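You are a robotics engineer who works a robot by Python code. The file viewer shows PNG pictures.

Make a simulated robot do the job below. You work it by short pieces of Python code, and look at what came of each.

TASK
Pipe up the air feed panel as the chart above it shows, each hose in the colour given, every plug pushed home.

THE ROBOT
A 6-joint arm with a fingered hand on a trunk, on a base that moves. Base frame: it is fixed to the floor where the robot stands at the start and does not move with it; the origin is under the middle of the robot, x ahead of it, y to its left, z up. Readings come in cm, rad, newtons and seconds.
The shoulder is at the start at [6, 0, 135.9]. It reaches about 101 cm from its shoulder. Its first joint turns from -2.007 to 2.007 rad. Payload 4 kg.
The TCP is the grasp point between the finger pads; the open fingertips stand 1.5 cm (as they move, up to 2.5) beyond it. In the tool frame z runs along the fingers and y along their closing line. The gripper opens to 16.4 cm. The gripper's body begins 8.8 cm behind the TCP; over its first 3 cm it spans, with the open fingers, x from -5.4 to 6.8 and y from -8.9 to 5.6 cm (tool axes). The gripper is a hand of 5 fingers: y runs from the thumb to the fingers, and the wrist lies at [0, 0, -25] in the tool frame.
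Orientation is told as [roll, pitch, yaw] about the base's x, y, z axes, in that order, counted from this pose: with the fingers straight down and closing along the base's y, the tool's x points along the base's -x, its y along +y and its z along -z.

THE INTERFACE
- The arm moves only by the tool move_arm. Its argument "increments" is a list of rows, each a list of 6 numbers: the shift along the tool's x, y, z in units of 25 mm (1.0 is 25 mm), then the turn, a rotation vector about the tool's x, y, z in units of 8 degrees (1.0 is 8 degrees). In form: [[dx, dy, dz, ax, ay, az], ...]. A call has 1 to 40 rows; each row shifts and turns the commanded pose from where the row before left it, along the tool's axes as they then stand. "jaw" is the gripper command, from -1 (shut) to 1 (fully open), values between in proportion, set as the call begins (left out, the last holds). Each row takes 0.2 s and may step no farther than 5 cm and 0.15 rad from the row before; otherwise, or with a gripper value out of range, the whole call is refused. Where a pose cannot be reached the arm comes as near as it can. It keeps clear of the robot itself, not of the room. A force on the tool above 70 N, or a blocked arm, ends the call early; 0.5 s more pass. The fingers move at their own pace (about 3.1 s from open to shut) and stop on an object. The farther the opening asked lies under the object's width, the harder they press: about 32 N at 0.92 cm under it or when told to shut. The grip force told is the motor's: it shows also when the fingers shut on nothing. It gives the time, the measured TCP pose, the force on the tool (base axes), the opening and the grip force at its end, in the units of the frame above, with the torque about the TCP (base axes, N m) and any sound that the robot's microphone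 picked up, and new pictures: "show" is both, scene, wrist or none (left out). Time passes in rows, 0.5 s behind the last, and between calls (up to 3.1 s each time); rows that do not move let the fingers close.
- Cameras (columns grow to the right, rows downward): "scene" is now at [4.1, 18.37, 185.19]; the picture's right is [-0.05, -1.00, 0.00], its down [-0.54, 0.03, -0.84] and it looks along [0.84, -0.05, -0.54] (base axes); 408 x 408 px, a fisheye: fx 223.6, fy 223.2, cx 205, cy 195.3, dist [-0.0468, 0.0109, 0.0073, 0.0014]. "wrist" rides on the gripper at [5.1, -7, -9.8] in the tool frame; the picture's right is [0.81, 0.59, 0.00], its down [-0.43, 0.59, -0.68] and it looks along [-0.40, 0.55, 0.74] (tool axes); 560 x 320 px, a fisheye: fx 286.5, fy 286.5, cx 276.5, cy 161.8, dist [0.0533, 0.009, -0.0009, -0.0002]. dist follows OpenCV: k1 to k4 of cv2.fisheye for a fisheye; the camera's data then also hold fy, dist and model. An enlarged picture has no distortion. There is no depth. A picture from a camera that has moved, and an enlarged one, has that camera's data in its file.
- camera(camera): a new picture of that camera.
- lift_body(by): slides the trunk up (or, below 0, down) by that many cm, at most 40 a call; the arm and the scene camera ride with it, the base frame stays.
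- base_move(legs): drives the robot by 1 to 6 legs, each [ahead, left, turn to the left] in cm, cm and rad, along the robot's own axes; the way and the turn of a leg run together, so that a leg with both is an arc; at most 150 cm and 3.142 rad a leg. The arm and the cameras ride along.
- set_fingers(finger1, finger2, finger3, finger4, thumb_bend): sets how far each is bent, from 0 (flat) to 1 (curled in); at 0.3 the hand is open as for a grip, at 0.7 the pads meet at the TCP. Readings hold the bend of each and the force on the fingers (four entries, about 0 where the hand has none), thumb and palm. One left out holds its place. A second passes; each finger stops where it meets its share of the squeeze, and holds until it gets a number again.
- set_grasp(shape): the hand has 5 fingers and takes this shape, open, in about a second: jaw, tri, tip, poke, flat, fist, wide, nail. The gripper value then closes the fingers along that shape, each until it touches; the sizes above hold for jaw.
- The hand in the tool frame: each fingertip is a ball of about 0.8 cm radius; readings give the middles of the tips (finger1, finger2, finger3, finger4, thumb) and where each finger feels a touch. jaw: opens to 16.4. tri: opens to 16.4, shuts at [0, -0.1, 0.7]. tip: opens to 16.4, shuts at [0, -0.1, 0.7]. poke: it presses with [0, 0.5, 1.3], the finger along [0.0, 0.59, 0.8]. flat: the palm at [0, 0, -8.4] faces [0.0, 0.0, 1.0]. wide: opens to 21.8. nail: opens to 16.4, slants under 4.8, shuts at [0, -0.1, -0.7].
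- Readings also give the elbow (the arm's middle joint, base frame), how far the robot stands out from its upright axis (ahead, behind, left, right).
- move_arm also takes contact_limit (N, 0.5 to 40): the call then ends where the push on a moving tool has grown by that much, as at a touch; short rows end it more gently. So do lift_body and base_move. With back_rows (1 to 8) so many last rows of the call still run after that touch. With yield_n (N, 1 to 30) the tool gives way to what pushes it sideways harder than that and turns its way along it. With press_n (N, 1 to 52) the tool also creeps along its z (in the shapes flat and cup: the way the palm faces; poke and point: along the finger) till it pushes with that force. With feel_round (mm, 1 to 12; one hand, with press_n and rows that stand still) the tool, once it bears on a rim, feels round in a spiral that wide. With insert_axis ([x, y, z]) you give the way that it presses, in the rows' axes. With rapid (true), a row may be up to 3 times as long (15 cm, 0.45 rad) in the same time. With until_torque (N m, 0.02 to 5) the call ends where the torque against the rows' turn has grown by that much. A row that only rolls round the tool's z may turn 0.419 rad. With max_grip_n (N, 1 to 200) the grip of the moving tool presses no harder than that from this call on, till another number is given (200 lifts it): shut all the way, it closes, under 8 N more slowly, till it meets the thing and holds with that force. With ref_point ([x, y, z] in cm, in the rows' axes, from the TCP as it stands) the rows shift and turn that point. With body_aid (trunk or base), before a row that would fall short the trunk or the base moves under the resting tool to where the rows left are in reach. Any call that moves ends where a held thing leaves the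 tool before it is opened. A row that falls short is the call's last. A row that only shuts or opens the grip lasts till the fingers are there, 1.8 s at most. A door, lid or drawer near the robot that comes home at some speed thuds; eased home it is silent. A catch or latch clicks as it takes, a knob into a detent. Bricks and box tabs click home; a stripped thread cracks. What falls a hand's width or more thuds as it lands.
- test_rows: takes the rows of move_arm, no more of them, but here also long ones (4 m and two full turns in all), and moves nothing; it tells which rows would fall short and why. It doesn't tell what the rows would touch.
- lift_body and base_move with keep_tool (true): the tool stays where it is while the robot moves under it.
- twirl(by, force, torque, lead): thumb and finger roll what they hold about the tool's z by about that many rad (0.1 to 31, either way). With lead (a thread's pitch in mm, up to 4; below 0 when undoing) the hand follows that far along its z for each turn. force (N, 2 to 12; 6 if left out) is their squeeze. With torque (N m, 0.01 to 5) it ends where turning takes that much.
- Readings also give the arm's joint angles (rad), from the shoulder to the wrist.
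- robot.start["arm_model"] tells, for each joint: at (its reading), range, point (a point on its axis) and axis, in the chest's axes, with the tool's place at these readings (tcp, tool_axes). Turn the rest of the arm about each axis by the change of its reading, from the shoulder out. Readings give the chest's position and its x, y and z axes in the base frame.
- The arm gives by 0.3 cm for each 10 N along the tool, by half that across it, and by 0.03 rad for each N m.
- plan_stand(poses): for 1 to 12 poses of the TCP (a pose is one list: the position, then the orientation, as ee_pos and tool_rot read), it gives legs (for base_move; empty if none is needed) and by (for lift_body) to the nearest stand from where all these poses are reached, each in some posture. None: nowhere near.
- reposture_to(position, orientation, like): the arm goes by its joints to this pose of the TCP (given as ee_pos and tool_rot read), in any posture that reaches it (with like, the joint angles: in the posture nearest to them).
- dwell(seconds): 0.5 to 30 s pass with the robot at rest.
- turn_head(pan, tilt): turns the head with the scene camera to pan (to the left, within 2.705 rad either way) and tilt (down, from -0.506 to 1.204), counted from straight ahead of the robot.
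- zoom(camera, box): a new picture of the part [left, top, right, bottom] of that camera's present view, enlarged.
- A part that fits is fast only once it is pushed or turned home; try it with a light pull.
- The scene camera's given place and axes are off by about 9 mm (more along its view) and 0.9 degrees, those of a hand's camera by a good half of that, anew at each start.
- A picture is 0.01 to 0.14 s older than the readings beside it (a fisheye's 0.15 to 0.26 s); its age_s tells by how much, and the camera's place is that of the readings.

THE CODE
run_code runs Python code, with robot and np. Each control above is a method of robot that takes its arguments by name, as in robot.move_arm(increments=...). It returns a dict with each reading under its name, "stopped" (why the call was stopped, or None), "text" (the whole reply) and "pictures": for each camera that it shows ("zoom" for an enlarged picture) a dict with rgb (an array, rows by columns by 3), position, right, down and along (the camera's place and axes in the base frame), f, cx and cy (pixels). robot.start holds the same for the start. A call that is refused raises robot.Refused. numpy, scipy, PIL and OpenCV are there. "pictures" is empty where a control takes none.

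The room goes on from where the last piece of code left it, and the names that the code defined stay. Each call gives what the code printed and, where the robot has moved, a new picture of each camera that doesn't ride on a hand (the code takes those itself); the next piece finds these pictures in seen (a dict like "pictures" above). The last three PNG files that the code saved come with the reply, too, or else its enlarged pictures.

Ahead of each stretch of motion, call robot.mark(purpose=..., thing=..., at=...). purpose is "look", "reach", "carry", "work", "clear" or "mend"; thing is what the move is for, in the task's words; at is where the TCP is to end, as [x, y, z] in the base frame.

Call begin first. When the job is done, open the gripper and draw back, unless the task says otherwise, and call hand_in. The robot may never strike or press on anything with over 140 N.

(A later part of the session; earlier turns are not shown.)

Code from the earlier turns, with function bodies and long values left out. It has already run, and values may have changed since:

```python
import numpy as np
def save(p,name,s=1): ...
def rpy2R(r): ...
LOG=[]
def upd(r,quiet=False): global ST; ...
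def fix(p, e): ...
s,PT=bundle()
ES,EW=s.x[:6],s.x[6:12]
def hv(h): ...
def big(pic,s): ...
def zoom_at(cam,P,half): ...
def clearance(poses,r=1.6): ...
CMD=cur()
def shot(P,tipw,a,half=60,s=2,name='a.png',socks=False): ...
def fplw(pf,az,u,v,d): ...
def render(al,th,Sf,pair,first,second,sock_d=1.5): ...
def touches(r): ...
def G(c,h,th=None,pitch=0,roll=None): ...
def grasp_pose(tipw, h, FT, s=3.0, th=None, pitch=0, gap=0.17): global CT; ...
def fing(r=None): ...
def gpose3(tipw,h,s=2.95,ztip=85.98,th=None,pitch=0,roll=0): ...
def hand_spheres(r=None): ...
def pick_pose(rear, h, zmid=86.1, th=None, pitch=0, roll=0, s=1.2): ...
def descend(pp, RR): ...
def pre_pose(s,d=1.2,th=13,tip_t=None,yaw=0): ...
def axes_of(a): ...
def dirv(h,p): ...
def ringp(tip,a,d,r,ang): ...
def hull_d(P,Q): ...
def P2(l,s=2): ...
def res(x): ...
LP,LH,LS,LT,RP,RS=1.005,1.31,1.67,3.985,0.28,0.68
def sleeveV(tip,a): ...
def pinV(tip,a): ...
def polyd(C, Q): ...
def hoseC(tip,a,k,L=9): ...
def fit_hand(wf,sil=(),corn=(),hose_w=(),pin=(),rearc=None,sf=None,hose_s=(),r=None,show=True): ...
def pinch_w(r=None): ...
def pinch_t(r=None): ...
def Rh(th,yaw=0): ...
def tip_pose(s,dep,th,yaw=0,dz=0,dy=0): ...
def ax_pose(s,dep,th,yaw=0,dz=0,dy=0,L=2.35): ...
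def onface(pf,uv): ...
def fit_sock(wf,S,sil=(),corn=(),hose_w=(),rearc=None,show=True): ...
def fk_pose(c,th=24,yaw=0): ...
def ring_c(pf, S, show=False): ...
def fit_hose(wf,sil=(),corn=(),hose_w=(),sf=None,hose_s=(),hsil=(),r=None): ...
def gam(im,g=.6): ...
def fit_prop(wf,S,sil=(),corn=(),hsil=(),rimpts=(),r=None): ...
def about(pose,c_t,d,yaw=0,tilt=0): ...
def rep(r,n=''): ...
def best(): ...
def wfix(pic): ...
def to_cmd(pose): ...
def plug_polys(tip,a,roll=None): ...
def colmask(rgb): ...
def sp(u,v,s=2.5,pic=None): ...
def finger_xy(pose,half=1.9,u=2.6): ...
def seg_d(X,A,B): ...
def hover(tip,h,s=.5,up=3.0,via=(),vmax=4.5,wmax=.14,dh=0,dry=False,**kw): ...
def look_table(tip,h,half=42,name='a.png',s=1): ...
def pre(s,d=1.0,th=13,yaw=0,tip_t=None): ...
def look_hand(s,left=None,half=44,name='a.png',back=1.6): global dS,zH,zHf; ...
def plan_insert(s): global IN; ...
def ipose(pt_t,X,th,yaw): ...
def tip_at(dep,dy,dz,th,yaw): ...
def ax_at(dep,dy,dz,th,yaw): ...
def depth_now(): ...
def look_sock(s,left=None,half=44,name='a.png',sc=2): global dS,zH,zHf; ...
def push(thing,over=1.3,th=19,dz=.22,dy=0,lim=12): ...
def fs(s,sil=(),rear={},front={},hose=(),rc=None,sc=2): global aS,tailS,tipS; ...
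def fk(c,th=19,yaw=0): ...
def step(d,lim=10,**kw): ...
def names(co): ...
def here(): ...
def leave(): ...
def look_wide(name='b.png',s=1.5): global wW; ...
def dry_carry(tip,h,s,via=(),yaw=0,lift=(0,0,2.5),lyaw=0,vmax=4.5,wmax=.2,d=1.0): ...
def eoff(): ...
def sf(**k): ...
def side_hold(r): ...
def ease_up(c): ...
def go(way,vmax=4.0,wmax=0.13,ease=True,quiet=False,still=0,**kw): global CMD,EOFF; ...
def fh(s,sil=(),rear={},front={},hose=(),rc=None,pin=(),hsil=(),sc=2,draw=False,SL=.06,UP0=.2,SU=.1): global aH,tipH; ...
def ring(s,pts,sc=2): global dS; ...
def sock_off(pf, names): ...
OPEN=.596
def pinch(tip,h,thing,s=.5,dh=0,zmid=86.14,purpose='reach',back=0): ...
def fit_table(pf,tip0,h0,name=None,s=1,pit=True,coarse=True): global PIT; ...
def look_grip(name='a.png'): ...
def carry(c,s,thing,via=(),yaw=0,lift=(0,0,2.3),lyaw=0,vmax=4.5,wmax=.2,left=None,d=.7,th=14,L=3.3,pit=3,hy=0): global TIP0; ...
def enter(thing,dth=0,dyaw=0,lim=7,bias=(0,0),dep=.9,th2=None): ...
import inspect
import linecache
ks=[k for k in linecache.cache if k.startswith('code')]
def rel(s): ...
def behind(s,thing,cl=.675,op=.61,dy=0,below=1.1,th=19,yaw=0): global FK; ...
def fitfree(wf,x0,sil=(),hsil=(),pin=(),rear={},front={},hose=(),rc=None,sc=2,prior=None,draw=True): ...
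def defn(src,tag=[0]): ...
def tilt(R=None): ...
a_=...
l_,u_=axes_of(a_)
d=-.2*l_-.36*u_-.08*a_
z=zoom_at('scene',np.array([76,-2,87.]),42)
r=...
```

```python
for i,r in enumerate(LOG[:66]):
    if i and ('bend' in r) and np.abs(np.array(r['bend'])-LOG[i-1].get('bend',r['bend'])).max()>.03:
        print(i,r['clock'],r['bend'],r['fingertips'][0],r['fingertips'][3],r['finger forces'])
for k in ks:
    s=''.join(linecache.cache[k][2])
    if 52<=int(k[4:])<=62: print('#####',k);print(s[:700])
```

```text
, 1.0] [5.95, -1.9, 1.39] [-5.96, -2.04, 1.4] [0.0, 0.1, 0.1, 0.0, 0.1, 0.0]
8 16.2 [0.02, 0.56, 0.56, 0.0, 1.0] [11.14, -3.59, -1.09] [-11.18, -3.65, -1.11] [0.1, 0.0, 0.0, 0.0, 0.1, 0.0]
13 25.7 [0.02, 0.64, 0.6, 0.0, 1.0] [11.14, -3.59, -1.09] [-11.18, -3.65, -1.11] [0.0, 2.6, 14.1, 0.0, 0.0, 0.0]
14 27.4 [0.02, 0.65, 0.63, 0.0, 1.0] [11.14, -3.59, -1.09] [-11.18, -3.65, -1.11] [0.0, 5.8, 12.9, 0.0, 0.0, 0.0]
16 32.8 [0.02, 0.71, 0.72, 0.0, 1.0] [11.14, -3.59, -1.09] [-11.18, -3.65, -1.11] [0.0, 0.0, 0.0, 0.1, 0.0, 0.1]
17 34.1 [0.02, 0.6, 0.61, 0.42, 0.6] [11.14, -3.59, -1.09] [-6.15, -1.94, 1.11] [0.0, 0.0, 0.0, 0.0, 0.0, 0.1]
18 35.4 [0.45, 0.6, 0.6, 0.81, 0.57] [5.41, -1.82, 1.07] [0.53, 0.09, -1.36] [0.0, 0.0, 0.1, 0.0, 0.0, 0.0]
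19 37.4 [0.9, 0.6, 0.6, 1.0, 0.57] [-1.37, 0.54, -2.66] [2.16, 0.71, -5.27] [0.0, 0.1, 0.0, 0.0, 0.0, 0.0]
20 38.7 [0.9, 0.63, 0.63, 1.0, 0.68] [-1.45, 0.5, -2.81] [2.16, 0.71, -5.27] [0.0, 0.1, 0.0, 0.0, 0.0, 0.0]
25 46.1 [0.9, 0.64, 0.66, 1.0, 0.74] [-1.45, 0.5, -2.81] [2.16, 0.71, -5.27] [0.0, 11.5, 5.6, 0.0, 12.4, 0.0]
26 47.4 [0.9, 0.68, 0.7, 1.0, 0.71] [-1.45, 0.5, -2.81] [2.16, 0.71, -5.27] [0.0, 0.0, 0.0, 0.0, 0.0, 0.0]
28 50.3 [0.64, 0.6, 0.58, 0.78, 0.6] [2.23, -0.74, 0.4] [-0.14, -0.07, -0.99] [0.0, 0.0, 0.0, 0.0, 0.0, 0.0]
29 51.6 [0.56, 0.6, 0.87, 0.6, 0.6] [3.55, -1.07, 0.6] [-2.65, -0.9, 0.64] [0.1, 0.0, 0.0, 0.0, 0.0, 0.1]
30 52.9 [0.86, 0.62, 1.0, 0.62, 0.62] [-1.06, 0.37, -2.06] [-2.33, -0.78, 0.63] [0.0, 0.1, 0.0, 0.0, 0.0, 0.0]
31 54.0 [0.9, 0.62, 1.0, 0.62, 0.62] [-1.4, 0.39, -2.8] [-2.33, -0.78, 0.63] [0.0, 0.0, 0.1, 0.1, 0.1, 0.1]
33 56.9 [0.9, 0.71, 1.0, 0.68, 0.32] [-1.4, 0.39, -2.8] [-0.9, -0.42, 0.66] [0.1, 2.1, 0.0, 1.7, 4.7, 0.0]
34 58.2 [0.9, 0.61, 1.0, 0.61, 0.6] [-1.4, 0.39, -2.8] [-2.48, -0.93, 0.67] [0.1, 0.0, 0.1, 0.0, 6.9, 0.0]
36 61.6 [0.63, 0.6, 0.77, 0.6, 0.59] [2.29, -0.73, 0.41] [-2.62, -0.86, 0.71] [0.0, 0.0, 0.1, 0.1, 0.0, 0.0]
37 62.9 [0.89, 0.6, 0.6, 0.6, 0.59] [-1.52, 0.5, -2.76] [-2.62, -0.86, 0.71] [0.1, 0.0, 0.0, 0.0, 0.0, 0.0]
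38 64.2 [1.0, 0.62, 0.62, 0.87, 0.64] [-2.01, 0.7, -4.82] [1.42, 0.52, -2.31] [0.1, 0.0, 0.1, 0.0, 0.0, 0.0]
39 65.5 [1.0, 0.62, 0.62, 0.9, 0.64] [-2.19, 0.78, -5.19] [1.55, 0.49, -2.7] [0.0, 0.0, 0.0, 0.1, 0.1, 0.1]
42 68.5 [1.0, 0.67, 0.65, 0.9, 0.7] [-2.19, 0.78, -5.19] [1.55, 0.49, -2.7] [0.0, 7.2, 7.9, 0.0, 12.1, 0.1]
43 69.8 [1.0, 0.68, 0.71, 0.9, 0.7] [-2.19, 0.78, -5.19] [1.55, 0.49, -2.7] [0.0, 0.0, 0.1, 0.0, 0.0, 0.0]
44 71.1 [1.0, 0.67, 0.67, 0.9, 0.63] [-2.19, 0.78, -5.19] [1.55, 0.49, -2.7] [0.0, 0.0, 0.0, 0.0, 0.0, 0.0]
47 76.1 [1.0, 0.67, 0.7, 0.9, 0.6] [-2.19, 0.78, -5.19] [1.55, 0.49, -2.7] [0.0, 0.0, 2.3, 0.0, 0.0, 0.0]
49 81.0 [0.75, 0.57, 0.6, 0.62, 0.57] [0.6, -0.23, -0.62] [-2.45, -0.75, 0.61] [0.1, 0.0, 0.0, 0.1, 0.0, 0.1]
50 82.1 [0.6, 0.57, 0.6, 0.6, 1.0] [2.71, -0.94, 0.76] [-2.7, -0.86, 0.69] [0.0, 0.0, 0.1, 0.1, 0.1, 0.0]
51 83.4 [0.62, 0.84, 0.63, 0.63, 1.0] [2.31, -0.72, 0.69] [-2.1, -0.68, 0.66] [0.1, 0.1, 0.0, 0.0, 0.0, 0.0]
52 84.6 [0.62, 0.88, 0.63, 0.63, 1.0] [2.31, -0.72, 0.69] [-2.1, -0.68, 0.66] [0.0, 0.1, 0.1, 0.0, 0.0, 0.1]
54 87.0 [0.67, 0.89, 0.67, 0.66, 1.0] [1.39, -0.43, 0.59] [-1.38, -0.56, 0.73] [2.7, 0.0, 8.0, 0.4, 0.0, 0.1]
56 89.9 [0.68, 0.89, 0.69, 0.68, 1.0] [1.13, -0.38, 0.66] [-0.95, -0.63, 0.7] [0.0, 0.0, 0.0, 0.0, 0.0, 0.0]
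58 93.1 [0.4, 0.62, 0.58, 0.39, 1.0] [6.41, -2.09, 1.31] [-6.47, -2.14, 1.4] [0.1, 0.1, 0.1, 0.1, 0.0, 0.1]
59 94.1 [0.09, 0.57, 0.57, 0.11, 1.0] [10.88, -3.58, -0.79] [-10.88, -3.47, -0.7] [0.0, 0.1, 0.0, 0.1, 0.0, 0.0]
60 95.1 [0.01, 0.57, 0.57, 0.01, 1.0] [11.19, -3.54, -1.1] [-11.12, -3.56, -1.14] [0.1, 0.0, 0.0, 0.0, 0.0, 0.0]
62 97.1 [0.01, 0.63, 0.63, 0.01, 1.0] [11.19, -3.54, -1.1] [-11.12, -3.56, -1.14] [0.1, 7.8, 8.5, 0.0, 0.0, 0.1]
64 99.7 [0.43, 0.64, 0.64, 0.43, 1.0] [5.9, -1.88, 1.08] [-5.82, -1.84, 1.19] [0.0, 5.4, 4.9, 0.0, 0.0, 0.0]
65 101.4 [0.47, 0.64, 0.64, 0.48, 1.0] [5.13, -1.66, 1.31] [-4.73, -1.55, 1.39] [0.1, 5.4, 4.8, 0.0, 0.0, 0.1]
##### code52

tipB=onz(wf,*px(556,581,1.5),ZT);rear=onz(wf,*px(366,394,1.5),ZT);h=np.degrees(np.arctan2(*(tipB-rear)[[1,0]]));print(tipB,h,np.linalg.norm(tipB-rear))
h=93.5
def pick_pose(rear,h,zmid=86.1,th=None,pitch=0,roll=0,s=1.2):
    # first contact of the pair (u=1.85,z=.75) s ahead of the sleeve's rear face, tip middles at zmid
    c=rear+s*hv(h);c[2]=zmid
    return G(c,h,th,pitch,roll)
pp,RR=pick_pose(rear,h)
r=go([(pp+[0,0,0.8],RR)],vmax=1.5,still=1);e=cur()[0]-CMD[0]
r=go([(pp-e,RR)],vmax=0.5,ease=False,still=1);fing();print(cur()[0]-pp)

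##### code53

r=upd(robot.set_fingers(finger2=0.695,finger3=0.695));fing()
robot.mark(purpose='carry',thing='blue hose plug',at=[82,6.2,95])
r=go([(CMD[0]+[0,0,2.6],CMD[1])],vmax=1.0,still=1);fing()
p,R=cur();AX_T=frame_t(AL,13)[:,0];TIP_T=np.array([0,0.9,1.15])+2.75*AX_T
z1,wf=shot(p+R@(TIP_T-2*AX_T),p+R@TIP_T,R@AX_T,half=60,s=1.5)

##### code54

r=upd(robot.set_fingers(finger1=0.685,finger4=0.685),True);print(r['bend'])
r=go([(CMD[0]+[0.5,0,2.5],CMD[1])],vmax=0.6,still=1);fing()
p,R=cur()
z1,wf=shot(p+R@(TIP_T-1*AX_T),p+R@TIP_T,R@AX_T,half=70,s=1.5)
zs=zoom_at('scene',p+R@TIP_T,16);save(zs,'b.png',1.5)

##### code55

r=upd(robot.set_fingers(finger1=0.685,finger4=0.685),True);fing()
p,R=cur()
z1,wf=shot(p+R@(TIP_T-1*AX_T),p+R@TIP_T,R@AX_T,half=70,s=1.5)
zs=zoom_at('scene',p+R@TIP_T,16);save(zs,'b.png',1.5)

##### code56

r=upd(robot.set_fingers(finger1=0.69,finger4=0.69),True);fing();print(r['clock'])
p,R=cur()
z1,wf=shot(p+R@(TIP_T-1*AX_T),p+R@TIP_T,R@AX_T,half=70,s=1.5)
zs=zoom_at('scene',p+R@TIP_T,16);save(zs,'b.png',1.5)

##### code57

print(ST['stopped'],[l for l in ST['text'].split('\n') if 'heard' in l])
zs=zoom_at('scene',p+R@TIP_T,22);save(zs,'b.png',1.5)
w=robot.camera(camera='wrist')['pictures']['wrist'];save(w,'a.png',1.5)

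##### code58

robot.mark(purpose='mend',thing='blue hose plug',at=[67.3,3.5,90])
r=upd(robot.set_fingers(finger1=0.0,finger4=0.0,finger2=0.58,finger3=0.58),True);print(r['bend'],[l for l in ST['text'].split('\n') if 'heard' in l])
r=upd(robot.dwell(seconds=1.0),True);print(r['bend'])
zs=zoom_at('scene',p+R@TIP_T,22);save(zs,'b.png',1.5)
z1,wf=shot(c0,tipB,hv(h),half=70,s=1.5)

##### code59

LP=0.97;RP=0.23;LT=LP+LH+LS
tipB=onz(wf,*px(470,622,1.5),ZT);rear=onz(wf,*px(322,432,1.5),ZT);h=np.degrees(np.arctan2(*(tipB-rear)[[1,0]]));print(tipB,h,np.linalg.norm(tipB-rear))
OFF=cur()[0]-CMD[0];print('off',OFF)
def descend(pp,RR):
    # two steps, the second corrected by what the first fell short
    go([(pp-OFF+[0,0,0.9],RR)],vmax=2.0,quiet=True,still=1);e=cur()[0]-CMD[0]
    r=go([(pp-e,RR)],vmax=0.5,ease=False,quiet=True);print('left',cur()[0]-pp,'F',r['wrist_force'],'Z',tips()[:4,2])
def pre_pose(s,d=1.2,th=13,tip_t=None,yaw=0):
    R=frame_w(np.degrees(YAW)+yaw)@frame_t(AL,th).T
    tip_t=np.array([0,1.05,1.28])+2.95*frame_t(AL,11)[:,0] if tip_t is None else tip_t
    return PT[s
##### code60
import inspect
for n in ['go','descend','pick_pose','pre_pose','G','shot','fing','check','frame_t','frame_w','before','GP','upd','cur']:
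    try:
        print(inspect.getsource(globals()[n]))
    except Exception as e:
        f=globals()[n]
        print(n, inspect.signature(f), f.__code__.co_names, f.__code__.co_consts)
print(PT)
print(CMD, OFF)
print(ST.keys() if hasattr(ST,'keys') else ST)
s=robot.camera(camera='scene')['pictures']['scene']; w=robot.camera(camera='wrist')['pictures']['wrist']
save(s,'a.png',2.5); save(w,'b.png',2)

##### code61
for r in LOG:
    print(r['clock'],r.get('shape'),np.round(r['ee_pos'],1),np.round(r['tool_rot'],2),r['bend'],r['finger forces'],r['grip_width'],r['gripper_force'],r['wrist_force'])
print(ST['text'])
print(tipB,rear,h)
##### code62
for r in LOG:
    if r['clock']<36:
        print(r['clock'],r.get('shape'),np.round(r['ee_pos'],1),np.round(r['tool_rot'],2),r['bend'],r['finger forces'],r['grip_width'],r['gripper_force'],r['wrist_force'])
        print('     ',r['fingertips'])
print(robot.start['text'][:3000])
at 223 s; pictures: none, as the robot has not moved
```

```python
for i in range(62,73):
    r=LOG[i];print(i,r['clock'],r['ee_pos'],r['bend'],r['finger forces'],r['fingertips'][:4],touches(r),r['wrist_force'],r['gripper_force'],r['stopped'],[l for l in r['text'].split('\n') if 'heard' in l])
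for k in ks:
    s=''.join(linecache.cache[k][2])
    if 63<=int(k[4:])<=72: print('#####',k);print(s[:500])
```

```text
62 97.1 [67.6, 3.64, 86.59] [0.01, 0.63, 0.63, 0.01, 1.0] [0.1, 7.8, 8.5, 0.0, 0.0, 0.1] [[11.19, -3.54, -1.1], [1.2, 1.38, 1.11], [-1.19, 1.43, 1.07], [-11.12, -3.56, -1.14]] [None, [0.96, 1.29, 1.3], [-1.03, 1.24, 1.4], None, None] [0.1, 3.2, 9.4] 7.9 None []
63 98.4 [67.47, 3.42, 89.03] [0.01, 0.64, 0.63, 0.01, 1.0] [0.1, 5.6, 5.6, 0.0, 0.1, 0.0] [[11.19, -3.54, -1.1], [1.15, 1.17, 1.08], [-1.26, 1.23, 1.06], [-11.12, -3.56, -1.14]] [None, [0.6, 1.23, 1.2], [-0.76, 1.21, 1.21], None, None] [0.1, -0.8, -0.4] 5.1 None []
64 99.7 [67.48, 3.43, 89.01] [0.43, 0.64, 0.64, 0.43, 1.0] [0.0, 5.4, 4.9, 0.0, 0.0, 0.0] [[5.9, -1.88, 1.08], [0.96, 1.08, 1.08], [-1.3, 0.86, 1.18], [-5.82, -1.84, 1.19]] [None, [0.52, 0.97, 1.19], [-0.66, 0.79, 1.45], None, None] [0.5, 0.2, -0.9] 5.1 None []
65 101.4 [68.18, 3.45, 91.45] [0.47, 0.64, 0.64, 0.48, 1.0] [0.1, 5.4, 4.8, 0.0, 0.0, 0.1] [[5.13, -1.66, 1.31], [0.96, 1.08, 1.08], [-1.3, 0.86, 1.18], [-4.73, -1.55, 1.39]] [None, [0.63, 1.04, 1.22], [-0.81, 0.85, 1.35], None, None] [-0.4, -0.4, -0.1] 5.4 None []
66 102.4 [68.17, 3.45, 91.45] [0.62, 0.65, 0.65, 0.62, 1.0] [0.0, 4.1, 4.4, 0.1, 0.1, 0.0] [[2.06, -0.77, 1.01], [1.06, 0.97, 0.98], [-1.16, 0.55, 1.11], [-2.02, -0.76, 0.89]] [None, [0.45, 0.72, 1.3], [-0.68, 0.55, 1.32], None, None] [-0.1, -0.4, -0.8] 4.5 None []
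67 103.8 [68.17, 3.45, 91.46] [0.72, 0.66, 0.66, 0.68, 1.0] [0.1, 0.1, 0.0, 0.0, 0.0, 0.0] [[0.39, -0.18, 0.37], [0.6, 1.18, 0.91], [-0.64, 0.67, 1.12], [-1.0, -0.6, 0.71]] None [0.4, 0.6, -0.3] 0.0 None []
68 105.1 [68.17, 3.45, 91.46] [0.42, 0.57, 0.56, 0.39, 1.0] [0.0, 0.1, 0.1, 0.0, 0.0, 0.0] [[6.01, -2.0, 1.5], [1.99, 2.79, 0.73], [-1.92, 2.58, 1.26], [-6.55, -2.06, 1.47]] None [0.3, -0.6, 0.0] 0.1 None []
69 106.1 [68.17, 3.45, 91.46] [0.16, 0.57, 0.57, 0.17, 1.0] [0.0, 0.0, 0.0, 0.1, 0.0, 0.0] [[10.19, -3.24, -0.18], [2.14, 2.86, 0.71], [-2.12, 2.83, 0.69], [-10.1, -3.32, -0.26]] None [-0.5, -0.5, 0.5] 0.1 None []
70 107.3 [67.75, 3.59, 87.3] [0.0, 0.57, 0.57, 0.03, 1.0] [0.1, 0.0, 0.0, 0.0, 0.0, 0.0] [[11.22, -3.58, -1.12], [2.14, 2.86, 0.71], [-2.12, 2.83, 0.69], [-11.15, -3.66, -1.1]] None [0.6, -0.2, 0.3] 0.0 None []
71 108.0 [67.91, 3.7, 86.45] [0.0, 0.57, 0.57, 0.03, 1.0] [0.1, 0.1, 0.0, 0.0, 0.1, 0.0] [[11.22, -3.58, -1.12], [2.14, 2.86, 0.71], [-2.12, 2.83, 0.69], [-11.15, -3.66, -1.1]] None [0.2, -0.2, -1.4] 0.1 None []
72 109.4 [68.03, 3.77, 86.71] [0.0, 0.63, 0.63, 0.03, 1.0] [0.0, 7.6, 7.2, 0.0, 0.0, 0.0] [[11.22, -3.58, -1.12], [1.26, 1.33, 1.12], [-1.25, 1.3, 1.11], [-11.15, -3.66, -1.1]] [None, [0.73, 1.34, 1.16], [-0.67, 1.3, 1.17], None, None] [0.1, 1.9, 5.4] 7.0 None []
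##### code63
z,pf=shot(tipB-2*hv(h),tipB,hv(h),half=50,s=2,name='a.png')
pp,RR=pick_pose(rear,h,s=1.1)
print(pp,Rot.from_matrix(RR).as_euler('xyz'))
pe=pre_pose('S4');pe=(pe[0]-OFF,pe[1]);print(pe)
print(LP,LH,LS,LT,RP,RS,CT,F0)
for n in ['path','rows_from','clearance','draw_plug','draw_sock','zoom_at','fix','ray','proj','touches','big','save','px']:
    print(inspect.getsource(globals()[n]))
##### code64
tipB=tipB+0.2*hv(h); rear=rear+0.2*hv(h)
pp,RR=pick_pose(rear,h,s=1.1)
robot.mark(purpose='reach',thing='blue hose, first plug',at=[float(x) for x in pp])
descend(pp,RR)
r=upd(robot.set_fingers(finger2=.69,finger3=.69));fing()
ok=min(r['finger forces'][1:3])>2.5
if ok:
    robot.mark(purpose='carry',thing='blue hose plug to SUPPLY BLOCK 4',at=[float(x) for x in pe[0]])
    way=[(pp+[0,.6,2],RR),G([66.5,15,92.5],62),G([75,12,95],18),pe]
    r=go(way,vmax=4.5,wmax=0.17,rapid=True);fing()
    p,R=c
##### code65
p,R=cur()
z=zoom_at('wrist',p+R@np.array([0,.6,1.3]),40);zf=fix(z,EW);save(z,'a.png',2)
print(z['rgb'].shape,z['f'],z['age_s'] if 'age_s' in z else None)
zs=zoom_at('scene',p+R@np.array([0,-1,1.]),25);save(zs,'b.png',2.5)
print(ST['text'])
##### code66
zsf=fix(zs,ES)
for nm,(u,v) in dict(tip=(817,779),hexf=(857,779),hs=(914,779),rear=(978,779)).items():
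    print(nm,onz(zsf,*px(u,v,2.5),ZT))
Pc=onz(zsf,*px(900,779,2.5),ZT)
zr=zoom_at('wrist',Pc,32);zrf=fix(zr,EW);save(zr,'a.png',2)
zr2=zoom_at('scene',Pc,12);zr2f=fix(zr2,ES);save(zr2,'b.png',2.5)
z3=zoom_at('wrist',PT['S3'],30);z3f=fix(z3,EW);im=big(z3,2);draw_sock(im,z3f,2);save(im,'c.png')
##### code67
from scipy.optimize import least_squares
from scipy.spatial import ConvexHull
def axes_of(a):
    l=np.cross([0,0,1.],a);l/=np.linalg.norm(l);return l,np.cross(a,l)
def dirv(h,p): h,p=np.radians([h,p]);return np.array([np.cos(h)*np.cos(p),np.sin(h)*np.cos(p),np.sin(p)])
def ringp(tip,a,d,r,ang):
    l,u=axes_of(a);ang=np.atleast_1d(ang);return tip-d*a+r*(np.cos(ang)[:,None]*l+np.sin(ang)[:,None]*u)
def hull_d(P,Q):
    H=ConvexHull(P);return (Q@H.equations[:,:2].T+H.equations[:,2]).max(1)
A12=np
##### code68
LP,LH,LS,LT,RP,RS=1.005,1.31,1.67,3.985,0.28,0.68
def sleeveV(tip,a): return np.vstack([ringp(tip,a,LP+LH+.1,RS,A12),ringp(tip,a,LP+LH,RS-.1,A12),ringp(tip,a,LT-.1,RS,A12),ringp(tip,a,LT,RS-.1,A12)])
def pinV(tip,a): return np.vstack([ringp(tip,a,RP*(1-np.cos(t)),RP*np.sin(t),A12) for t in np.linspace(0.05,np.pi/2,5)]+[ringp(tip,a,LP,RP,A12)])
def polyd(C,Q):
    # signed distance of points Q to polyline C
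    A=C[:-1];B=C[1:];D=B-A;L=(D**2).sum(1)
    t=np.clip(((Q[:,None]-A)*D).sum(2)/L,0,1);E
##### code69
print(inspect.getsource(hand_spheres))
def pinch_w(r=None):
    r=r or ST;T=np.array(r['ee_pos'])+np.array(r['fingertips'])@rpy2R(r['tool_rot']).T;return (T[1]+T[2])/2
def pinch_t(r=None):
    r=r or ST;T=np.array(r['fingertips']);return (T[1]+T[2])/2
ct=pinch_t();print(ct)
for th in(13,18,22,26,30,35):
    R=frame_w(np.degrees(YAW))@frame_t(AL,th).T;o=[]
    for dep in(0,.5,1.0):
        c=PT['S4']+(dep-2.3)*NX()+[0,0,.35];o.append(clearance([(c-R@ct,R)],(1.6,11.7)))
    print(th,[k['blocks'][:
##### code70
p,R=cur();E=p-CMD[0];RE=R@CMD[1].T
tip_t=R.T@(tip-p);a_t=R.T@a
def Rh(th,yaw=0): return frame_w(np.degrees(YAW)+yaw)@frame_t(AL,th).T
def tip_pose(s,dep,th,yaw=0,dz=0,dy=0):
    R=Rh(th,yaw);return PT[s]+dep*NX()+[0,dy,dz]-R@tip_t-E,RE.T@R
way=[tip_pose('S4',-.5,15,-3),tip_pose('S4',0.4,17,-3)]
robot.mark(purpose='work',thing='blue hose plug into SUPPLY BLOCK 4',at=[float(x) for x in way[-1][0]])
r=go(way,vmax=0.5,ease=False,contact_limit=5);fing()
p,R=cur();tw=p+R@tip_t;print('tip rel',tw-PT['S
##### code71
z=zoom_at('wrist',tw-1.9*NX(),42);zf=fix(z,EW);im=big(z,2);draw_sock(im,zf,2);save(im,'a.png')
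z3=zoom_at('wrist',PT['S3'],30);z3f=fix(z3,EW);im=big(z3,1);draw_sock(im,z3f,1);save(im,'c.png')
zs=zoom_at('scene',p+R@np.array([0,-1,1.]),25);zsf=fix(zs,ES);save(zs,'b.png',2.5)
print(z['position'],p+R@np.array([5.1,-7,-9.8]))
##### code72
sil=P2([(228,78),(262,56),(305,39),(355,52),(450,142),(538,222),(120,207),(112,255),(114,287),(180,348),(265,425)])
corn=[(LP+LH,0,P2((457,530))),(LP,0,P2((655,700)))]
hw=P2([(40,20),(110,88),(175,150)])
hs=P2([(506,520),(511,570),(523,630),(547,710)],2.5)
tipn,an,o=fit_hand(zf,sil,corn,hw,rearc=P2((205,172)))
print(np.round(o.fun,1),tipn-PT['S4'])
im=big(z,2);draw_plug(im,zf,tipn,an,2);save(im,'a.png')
at 223 s; pictures: none, as the robot has not moved
```

```python
A=sp(742,372);B=sp(715,405);print(A,B)
z=zoom_at('wrist',(A+B)/2,40);zW=wfix(z);save(gam(big(z,1.6),.6),'a.png')
z=zoom_at('scene',(A+B)/2,10);zS=fix(z,ES);save(gam(big(z,2),.6),'b.png')
```

```text
[ 79.864 -16.831  85.754] [ 78.118 -14.965  85.754]
at 223 s; pictures: a.png, b.png
```

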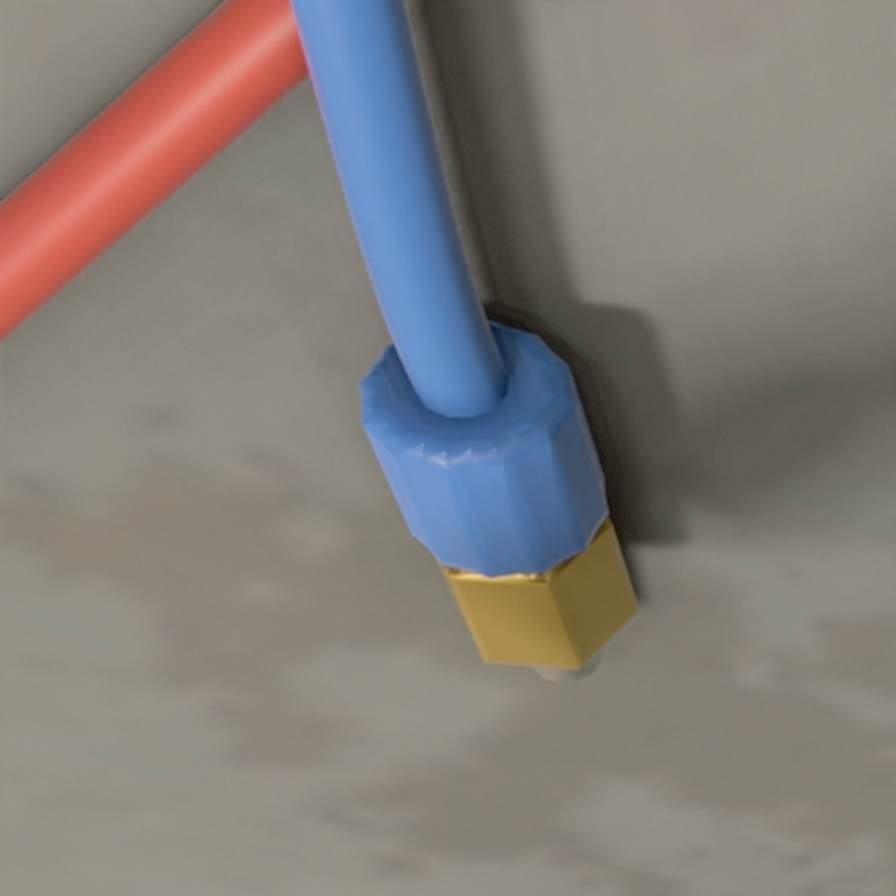

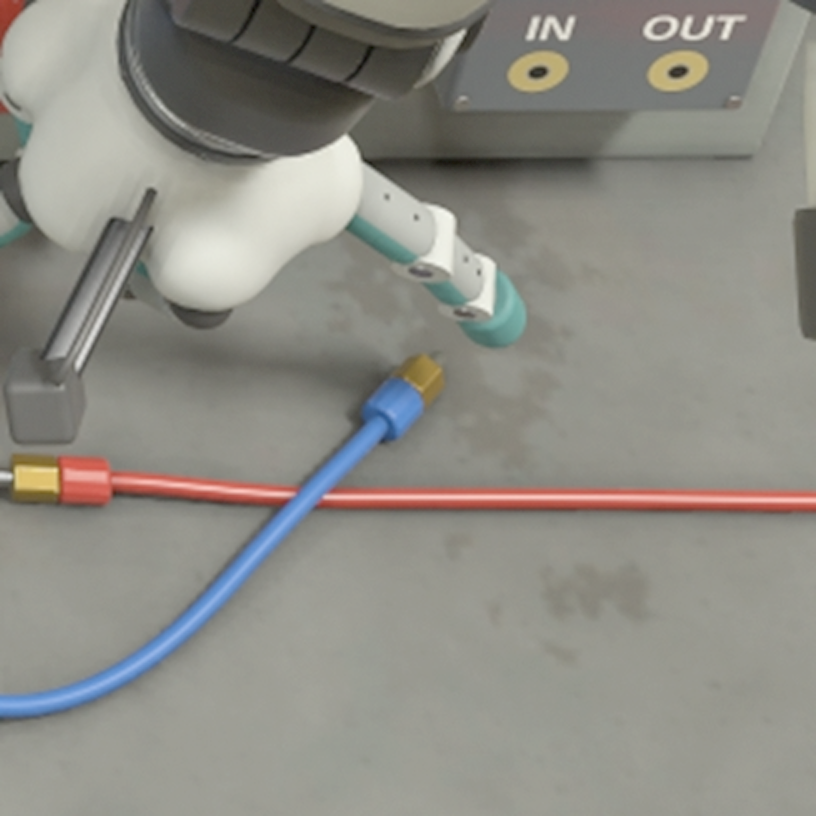

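```python
tip,h=look_table(A+1.6*hv(-47),-47,half=36);print(tip,h,PIT)
TH=17
p,R=here();via=[(p+[-2.2,-3,.8],Rh(19,-10))]
hover(tip,h,s=.7,up=2.6,via=via,dry=True)
print(finger_xy(pick_pose(tip-LT*hv(h),h,zmid=86.1,s=.7)))
```

```text
table plug [ 80.82 -17.82  85.67] h -48.6 pitch -4.8 fill 0.95
[ 80.815 -17.824  85.67 ] -48.60306576181738 -4.800260761238572
8 rows {'table': (2.64, 'f2', 7), 'panel': (4.37, 'f2', 0), 'blocks': (0.97, 'f2', 0), 'barrel': (7.4, 'wrist', 0)}
every row is in reach
fingertips at the last pose, as now bent (base frame): [[83.3, -3.7, 88.8], [78.3, -14.2, 88.3], [77.7, -16.2, 88.6], [66.5, -18.4, 88.7], [78.4, -15.1, 93.4]]
[[ 83.241  -3.638  86.276]
 [ 80.537 -14.635  86.348]
 [ 77.686 -17.148  86.348]
 [ 66.437 -18.451  86.276]]
at 223 s; pictures: scene, a.png
```

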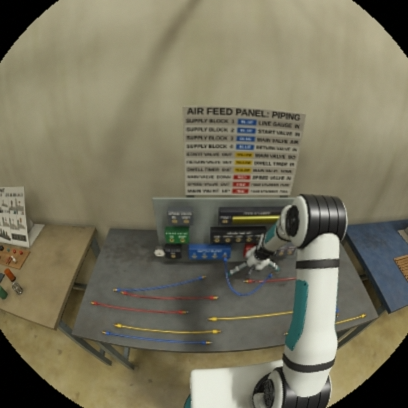

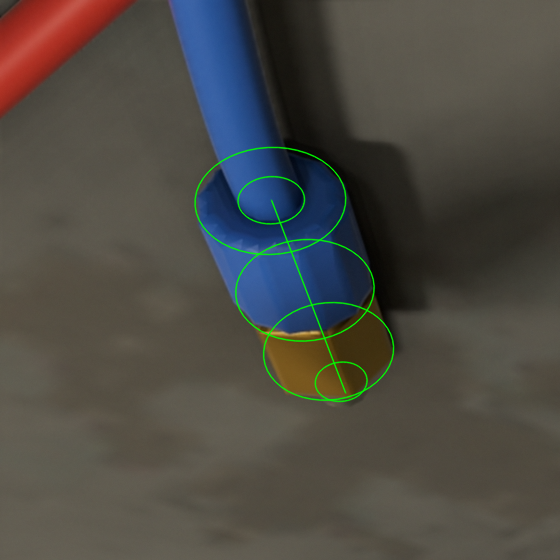

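```python
robot.mark(purpose='mend',thing='blue hose, second plug',at=[float(x) for x in pick_pose(tip-LT*hv(h),h,s=.7)[0]])
r=sf(finger2=OPEN,finger3=OPEN)
r=hover(tip,h,s=.7,up=2.2,via=via,still=1)
tip,h=look_table(tip,h,half=44,s=1.3)
```

```text
t 224.5 fingers | stop:  | pos [81.76, -5.96, 91.34] err [ 0.06 -0.01  0.15] F [-2.5, 1.6, 0.1] ff [0.0, 0.0, 2.7, 0.1, 0.0] j6 0.206 []
8 rows {'table': (2.24, 'f2', 7), 'panel': (4.37, 'f2', 0), 'blocks': (0.97, 'f2', 0), 'barrel': (7.4, 'wrist', 0)}
t 226.7 9 | stop:  | pos [77.3, -13.78, 88.25] err [-0.02  0.09 -0.02] F [0.6, -0.3, -0.4] ff [0.0, 0.0, 0.1, 0.0, 0.0] j6 0.363 []
   table plug [ 80.67 -17.9   85.68] h -48.8 pitch -4.3 fill 0.93
at 227 s; pictures: scene, a.png
```

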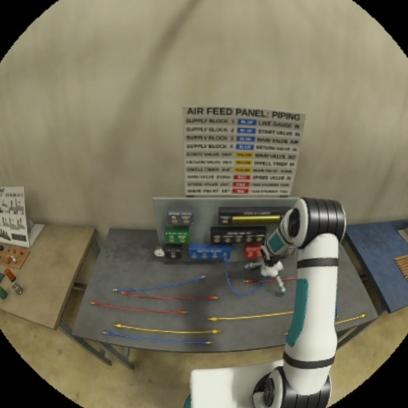

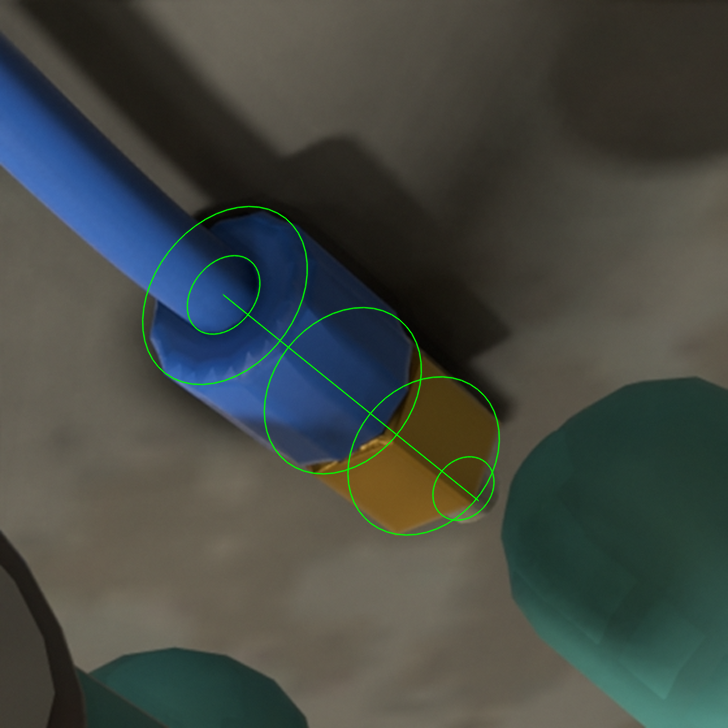

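```python
ok,c=pinch(tip,h,'blue hose, second plug',s=.68,zmid=86.16,purpose='mend');print(ok)
L0,y0=look_grip()
```

```text
t 227.7 3 | stop:  | pos [77.23, -13.78, 86.41] err [0.04 0.17 0.18] F [0.6, -0.1, 0.4] ff [0.0, 0.0, 0.0, 0.0, 0.1] j6 0.34 []
t 229.0 fingers | stop:  | pos [77.33, -13.94, 86.58] err [0.14 0.01 0.35] F [1.3, -2.0, 5.8] ff [0.0, 7.0, 7.5, 0.0, 0.1] j6 0.34 []
   tips [[1.19, 1.36, 1.22], [-1.16, 1.41, 1.23]] touch [[0.63, 1.3, 1.3], [-0.8, 1.24, 1.24]]
True
   table plug [ 80.74 -17.77  85.75] h -46.7 pitch -0.0 fill 0.97
   pinch to tip 3.44, yaw in hand 1.8
at 229 s; pictures: scene, a.png
```

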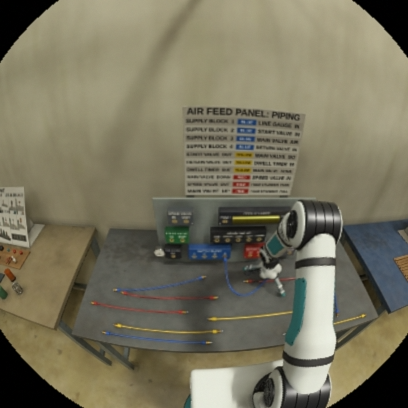

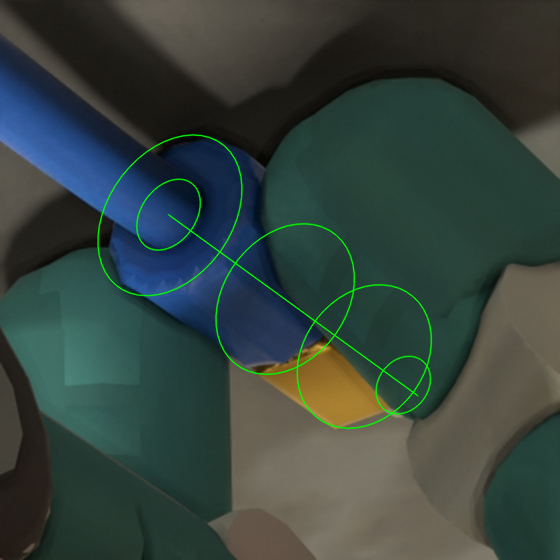

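```python
defn(inspect.getsource(carry).replace("ar=np.radians(13-pit)","ar=np.radians(TH-pit)"))
r=carry(c,'RVin','blue hose plug to RETURN VALVE IN',yaw=4,lift=(-.3,.6,2.3),lyaw=4,th=13.5,L=3.45,pit=4,hy=-4,d=.7,vmax=4,wmax=.18)
```

```text
t 231.0 8 | stop:  | pos [80.17, -5.49, 94.86] err [-0.14 -0.03  0.25] F [0.0, -1.2, -0.9] ff [0.0, 4.8, 5.3, 0.1, 0.0] j6 0.454 []
   tips [[1.09, 1.27, 1.2], [-1.08, 1.2, 1.09]] touch [[0.6, 1.17, 1.51], [-0.61, 1.2, 1.29]]
   ring off [ 0.002 -0.005] pts 29 / 29
at 231 s; pictures: scene, a.png
```

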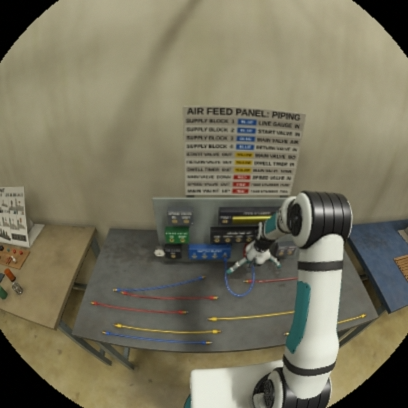

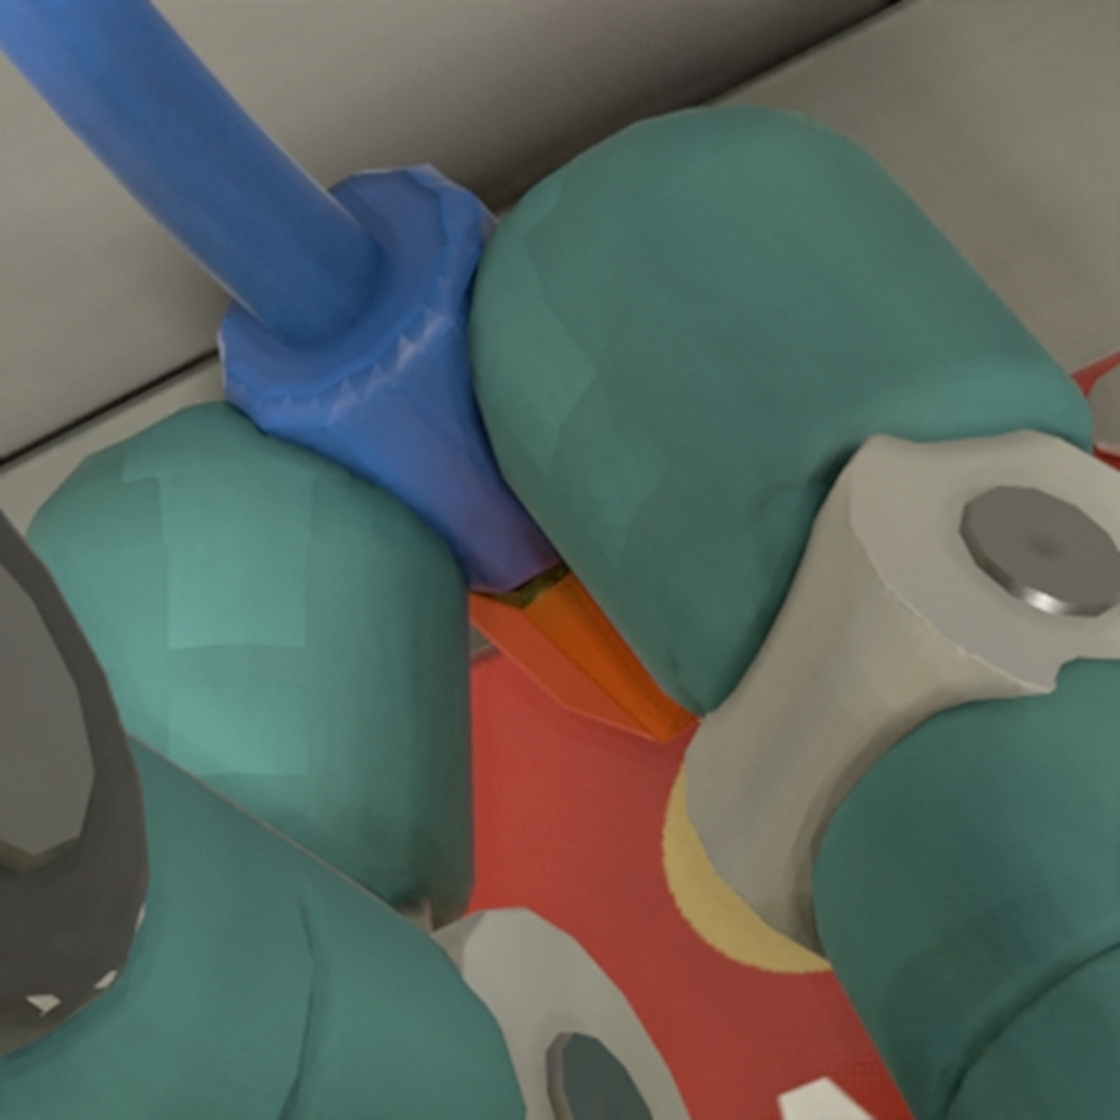

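```python
b=fh('RVin',sil=[(219,345),(226,398),(232,305),(360,172),(428,166),(470,197),(494,219)],rear={1:(523,609)},front={1:(663,741),2:(563,706)},hose=[(75,10),(195,130),(298,240)],rc=(328,272),draw=True)
plan_insert('RVin');print({k:np.round(v,2) for k,v in IN.items() if k in('L','yaw','th','hd','E')},depth_now())
```

```text
tip-socket [-0.88  0.11 -0.05] head 2.4 pitch 2.7 roll 0.79 sd [0.08 0.04 0.06 0.49 0.93] rms 0.54 max 1.3 pinch 3.34 lat -0.04 up 0.51 (0.38)
{'E': array([-0.14, -0.03,  0.25]), 'L': np.float64(3.34), 'yaw': np.float64(3.95), 'th': np.float64(13.35), 'hd': np.float64(2.45)} -0.879469300678878
at 231 s; pictures: b.png
```

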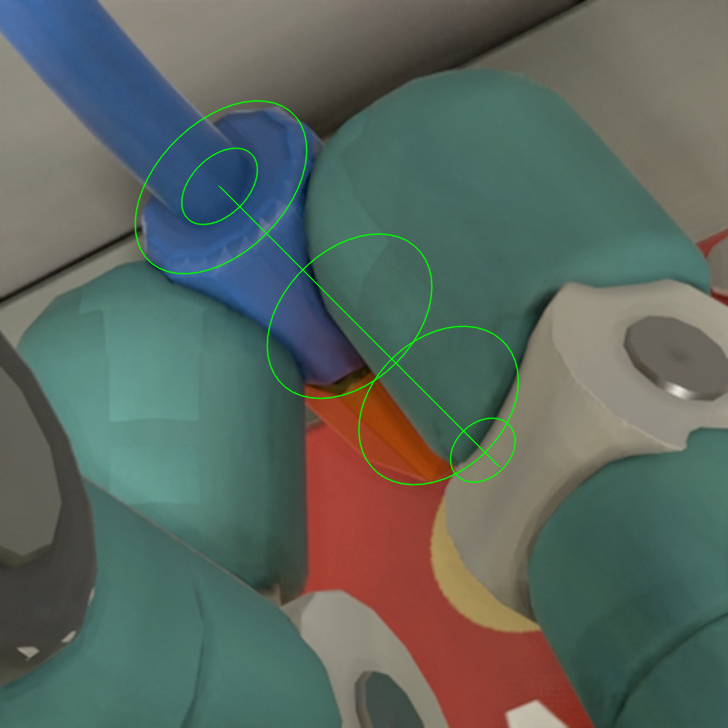

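```python
r,d=enter('blue hose plug into RETURN VALVE IN',dth=-1.5,dyaw=-2.4,th2=17,dep=.9)
print(tilt(),rel('RVin'))
look_sock('RVin',None)
```

```text
t 232.9 7 | stop:  | pos [81.98, -5.41, 94.79] err [-0.06 -0.02  0.1 ] F [-5.4, -0.4, 0.1] ff [0.0, 6.1, 6.2, 0.1, 0.1] j6 0.396 []
   depth by pinch 0.50 tips [[1.03, 0.79, 1.06], [-1.06, 0.78, 1.01]] touch [[0.51, 0.76, 1.28], [-0.6, 0.77, 1.19]]
16.673071838306953 [-2.84  0.03  0.29]
   ring off [-0.107 -0.108] pts 17 / 17
at 233 s; pictures: scene, a.png
```

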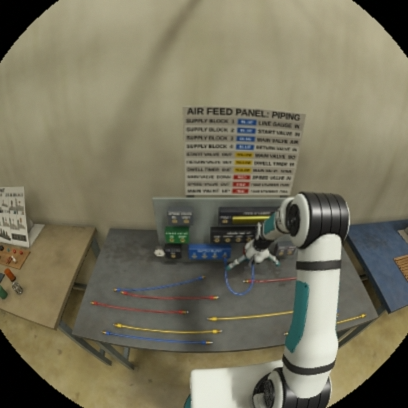

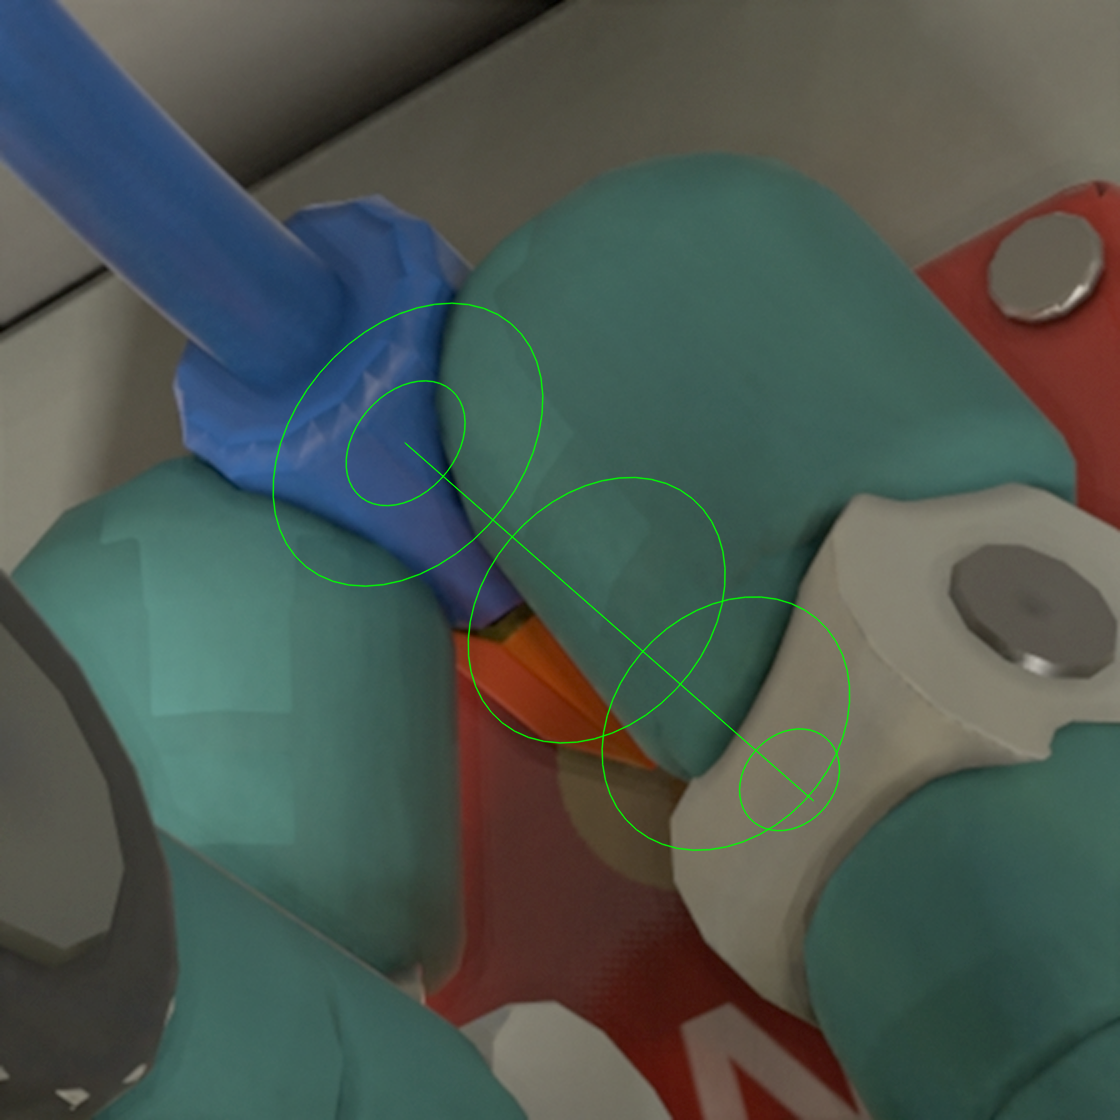

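```python
A_=dict(sil=[(174,385),(184,445),(189,345),(325,203),(378,196),(430,225),(470,268)],rear={1:(503,643)},front={1:(655,768),2:(540,740)},hose=[(30,65),(150,185),(255,295)],rc=(285,315))
ring('RVin',[(557,750),(570,810),(610,860),(668,889)])
o=fs('RVin',**A_)
b=fh('RVin',**A_,draw=True)
```

```text
ring [-0.08 -0.16] max 1.3
depth 0.23 dy -0.00 dz 0.03 head -0.6 pitch 2.7 sd [0.074 0.033 0.044 0.655 1.104] rms 0.50
tail rel [-3.75  0.04 -0.15]
tip-socket [0.11 0.04 0.09] head 0.5 pitch 1.2 roll 0.71 sd [0.08 0.04 0.05 0.53 0.92] rms 0.60 max 1.2 pinch 2.94 lat 0.02 up 0.42 (0.32)
at 233 s; pictures: b.png
```

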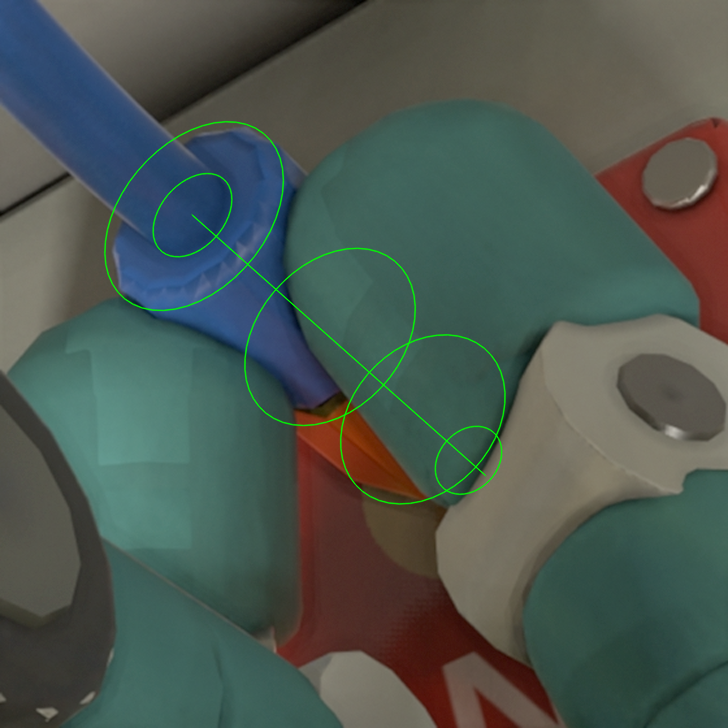

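```python
r=go([(CMD[0]+[0.03,.13,.36],CMD[1])],vmax=.3,ease=False)
print(r['fingertips'][1:3],touches(r)[1:3],rel('RVin'))
look_sock('RVin',None)
```

```text
t 234.0 2 | stop:  | pos [81.98, -5.33, 95.03] err [-0.09 -0.07 -0.02] F [-3.2, -0.6, -0.5] ff [0.0, 5.9, 6.2, 0.0, 0.1] j6 0.398 []
[[1.03, 0.79, 1.06], [-1.06, 0.78, 1.01]] [[0.52, 0.72, 1.28], [-0.6, 0.76, 1.25]] [-2.84  0.19  0.69]
   ring off [-0.008 -0.068] pts 21 / 21
at 234 s; pictures: scene, a.png
```

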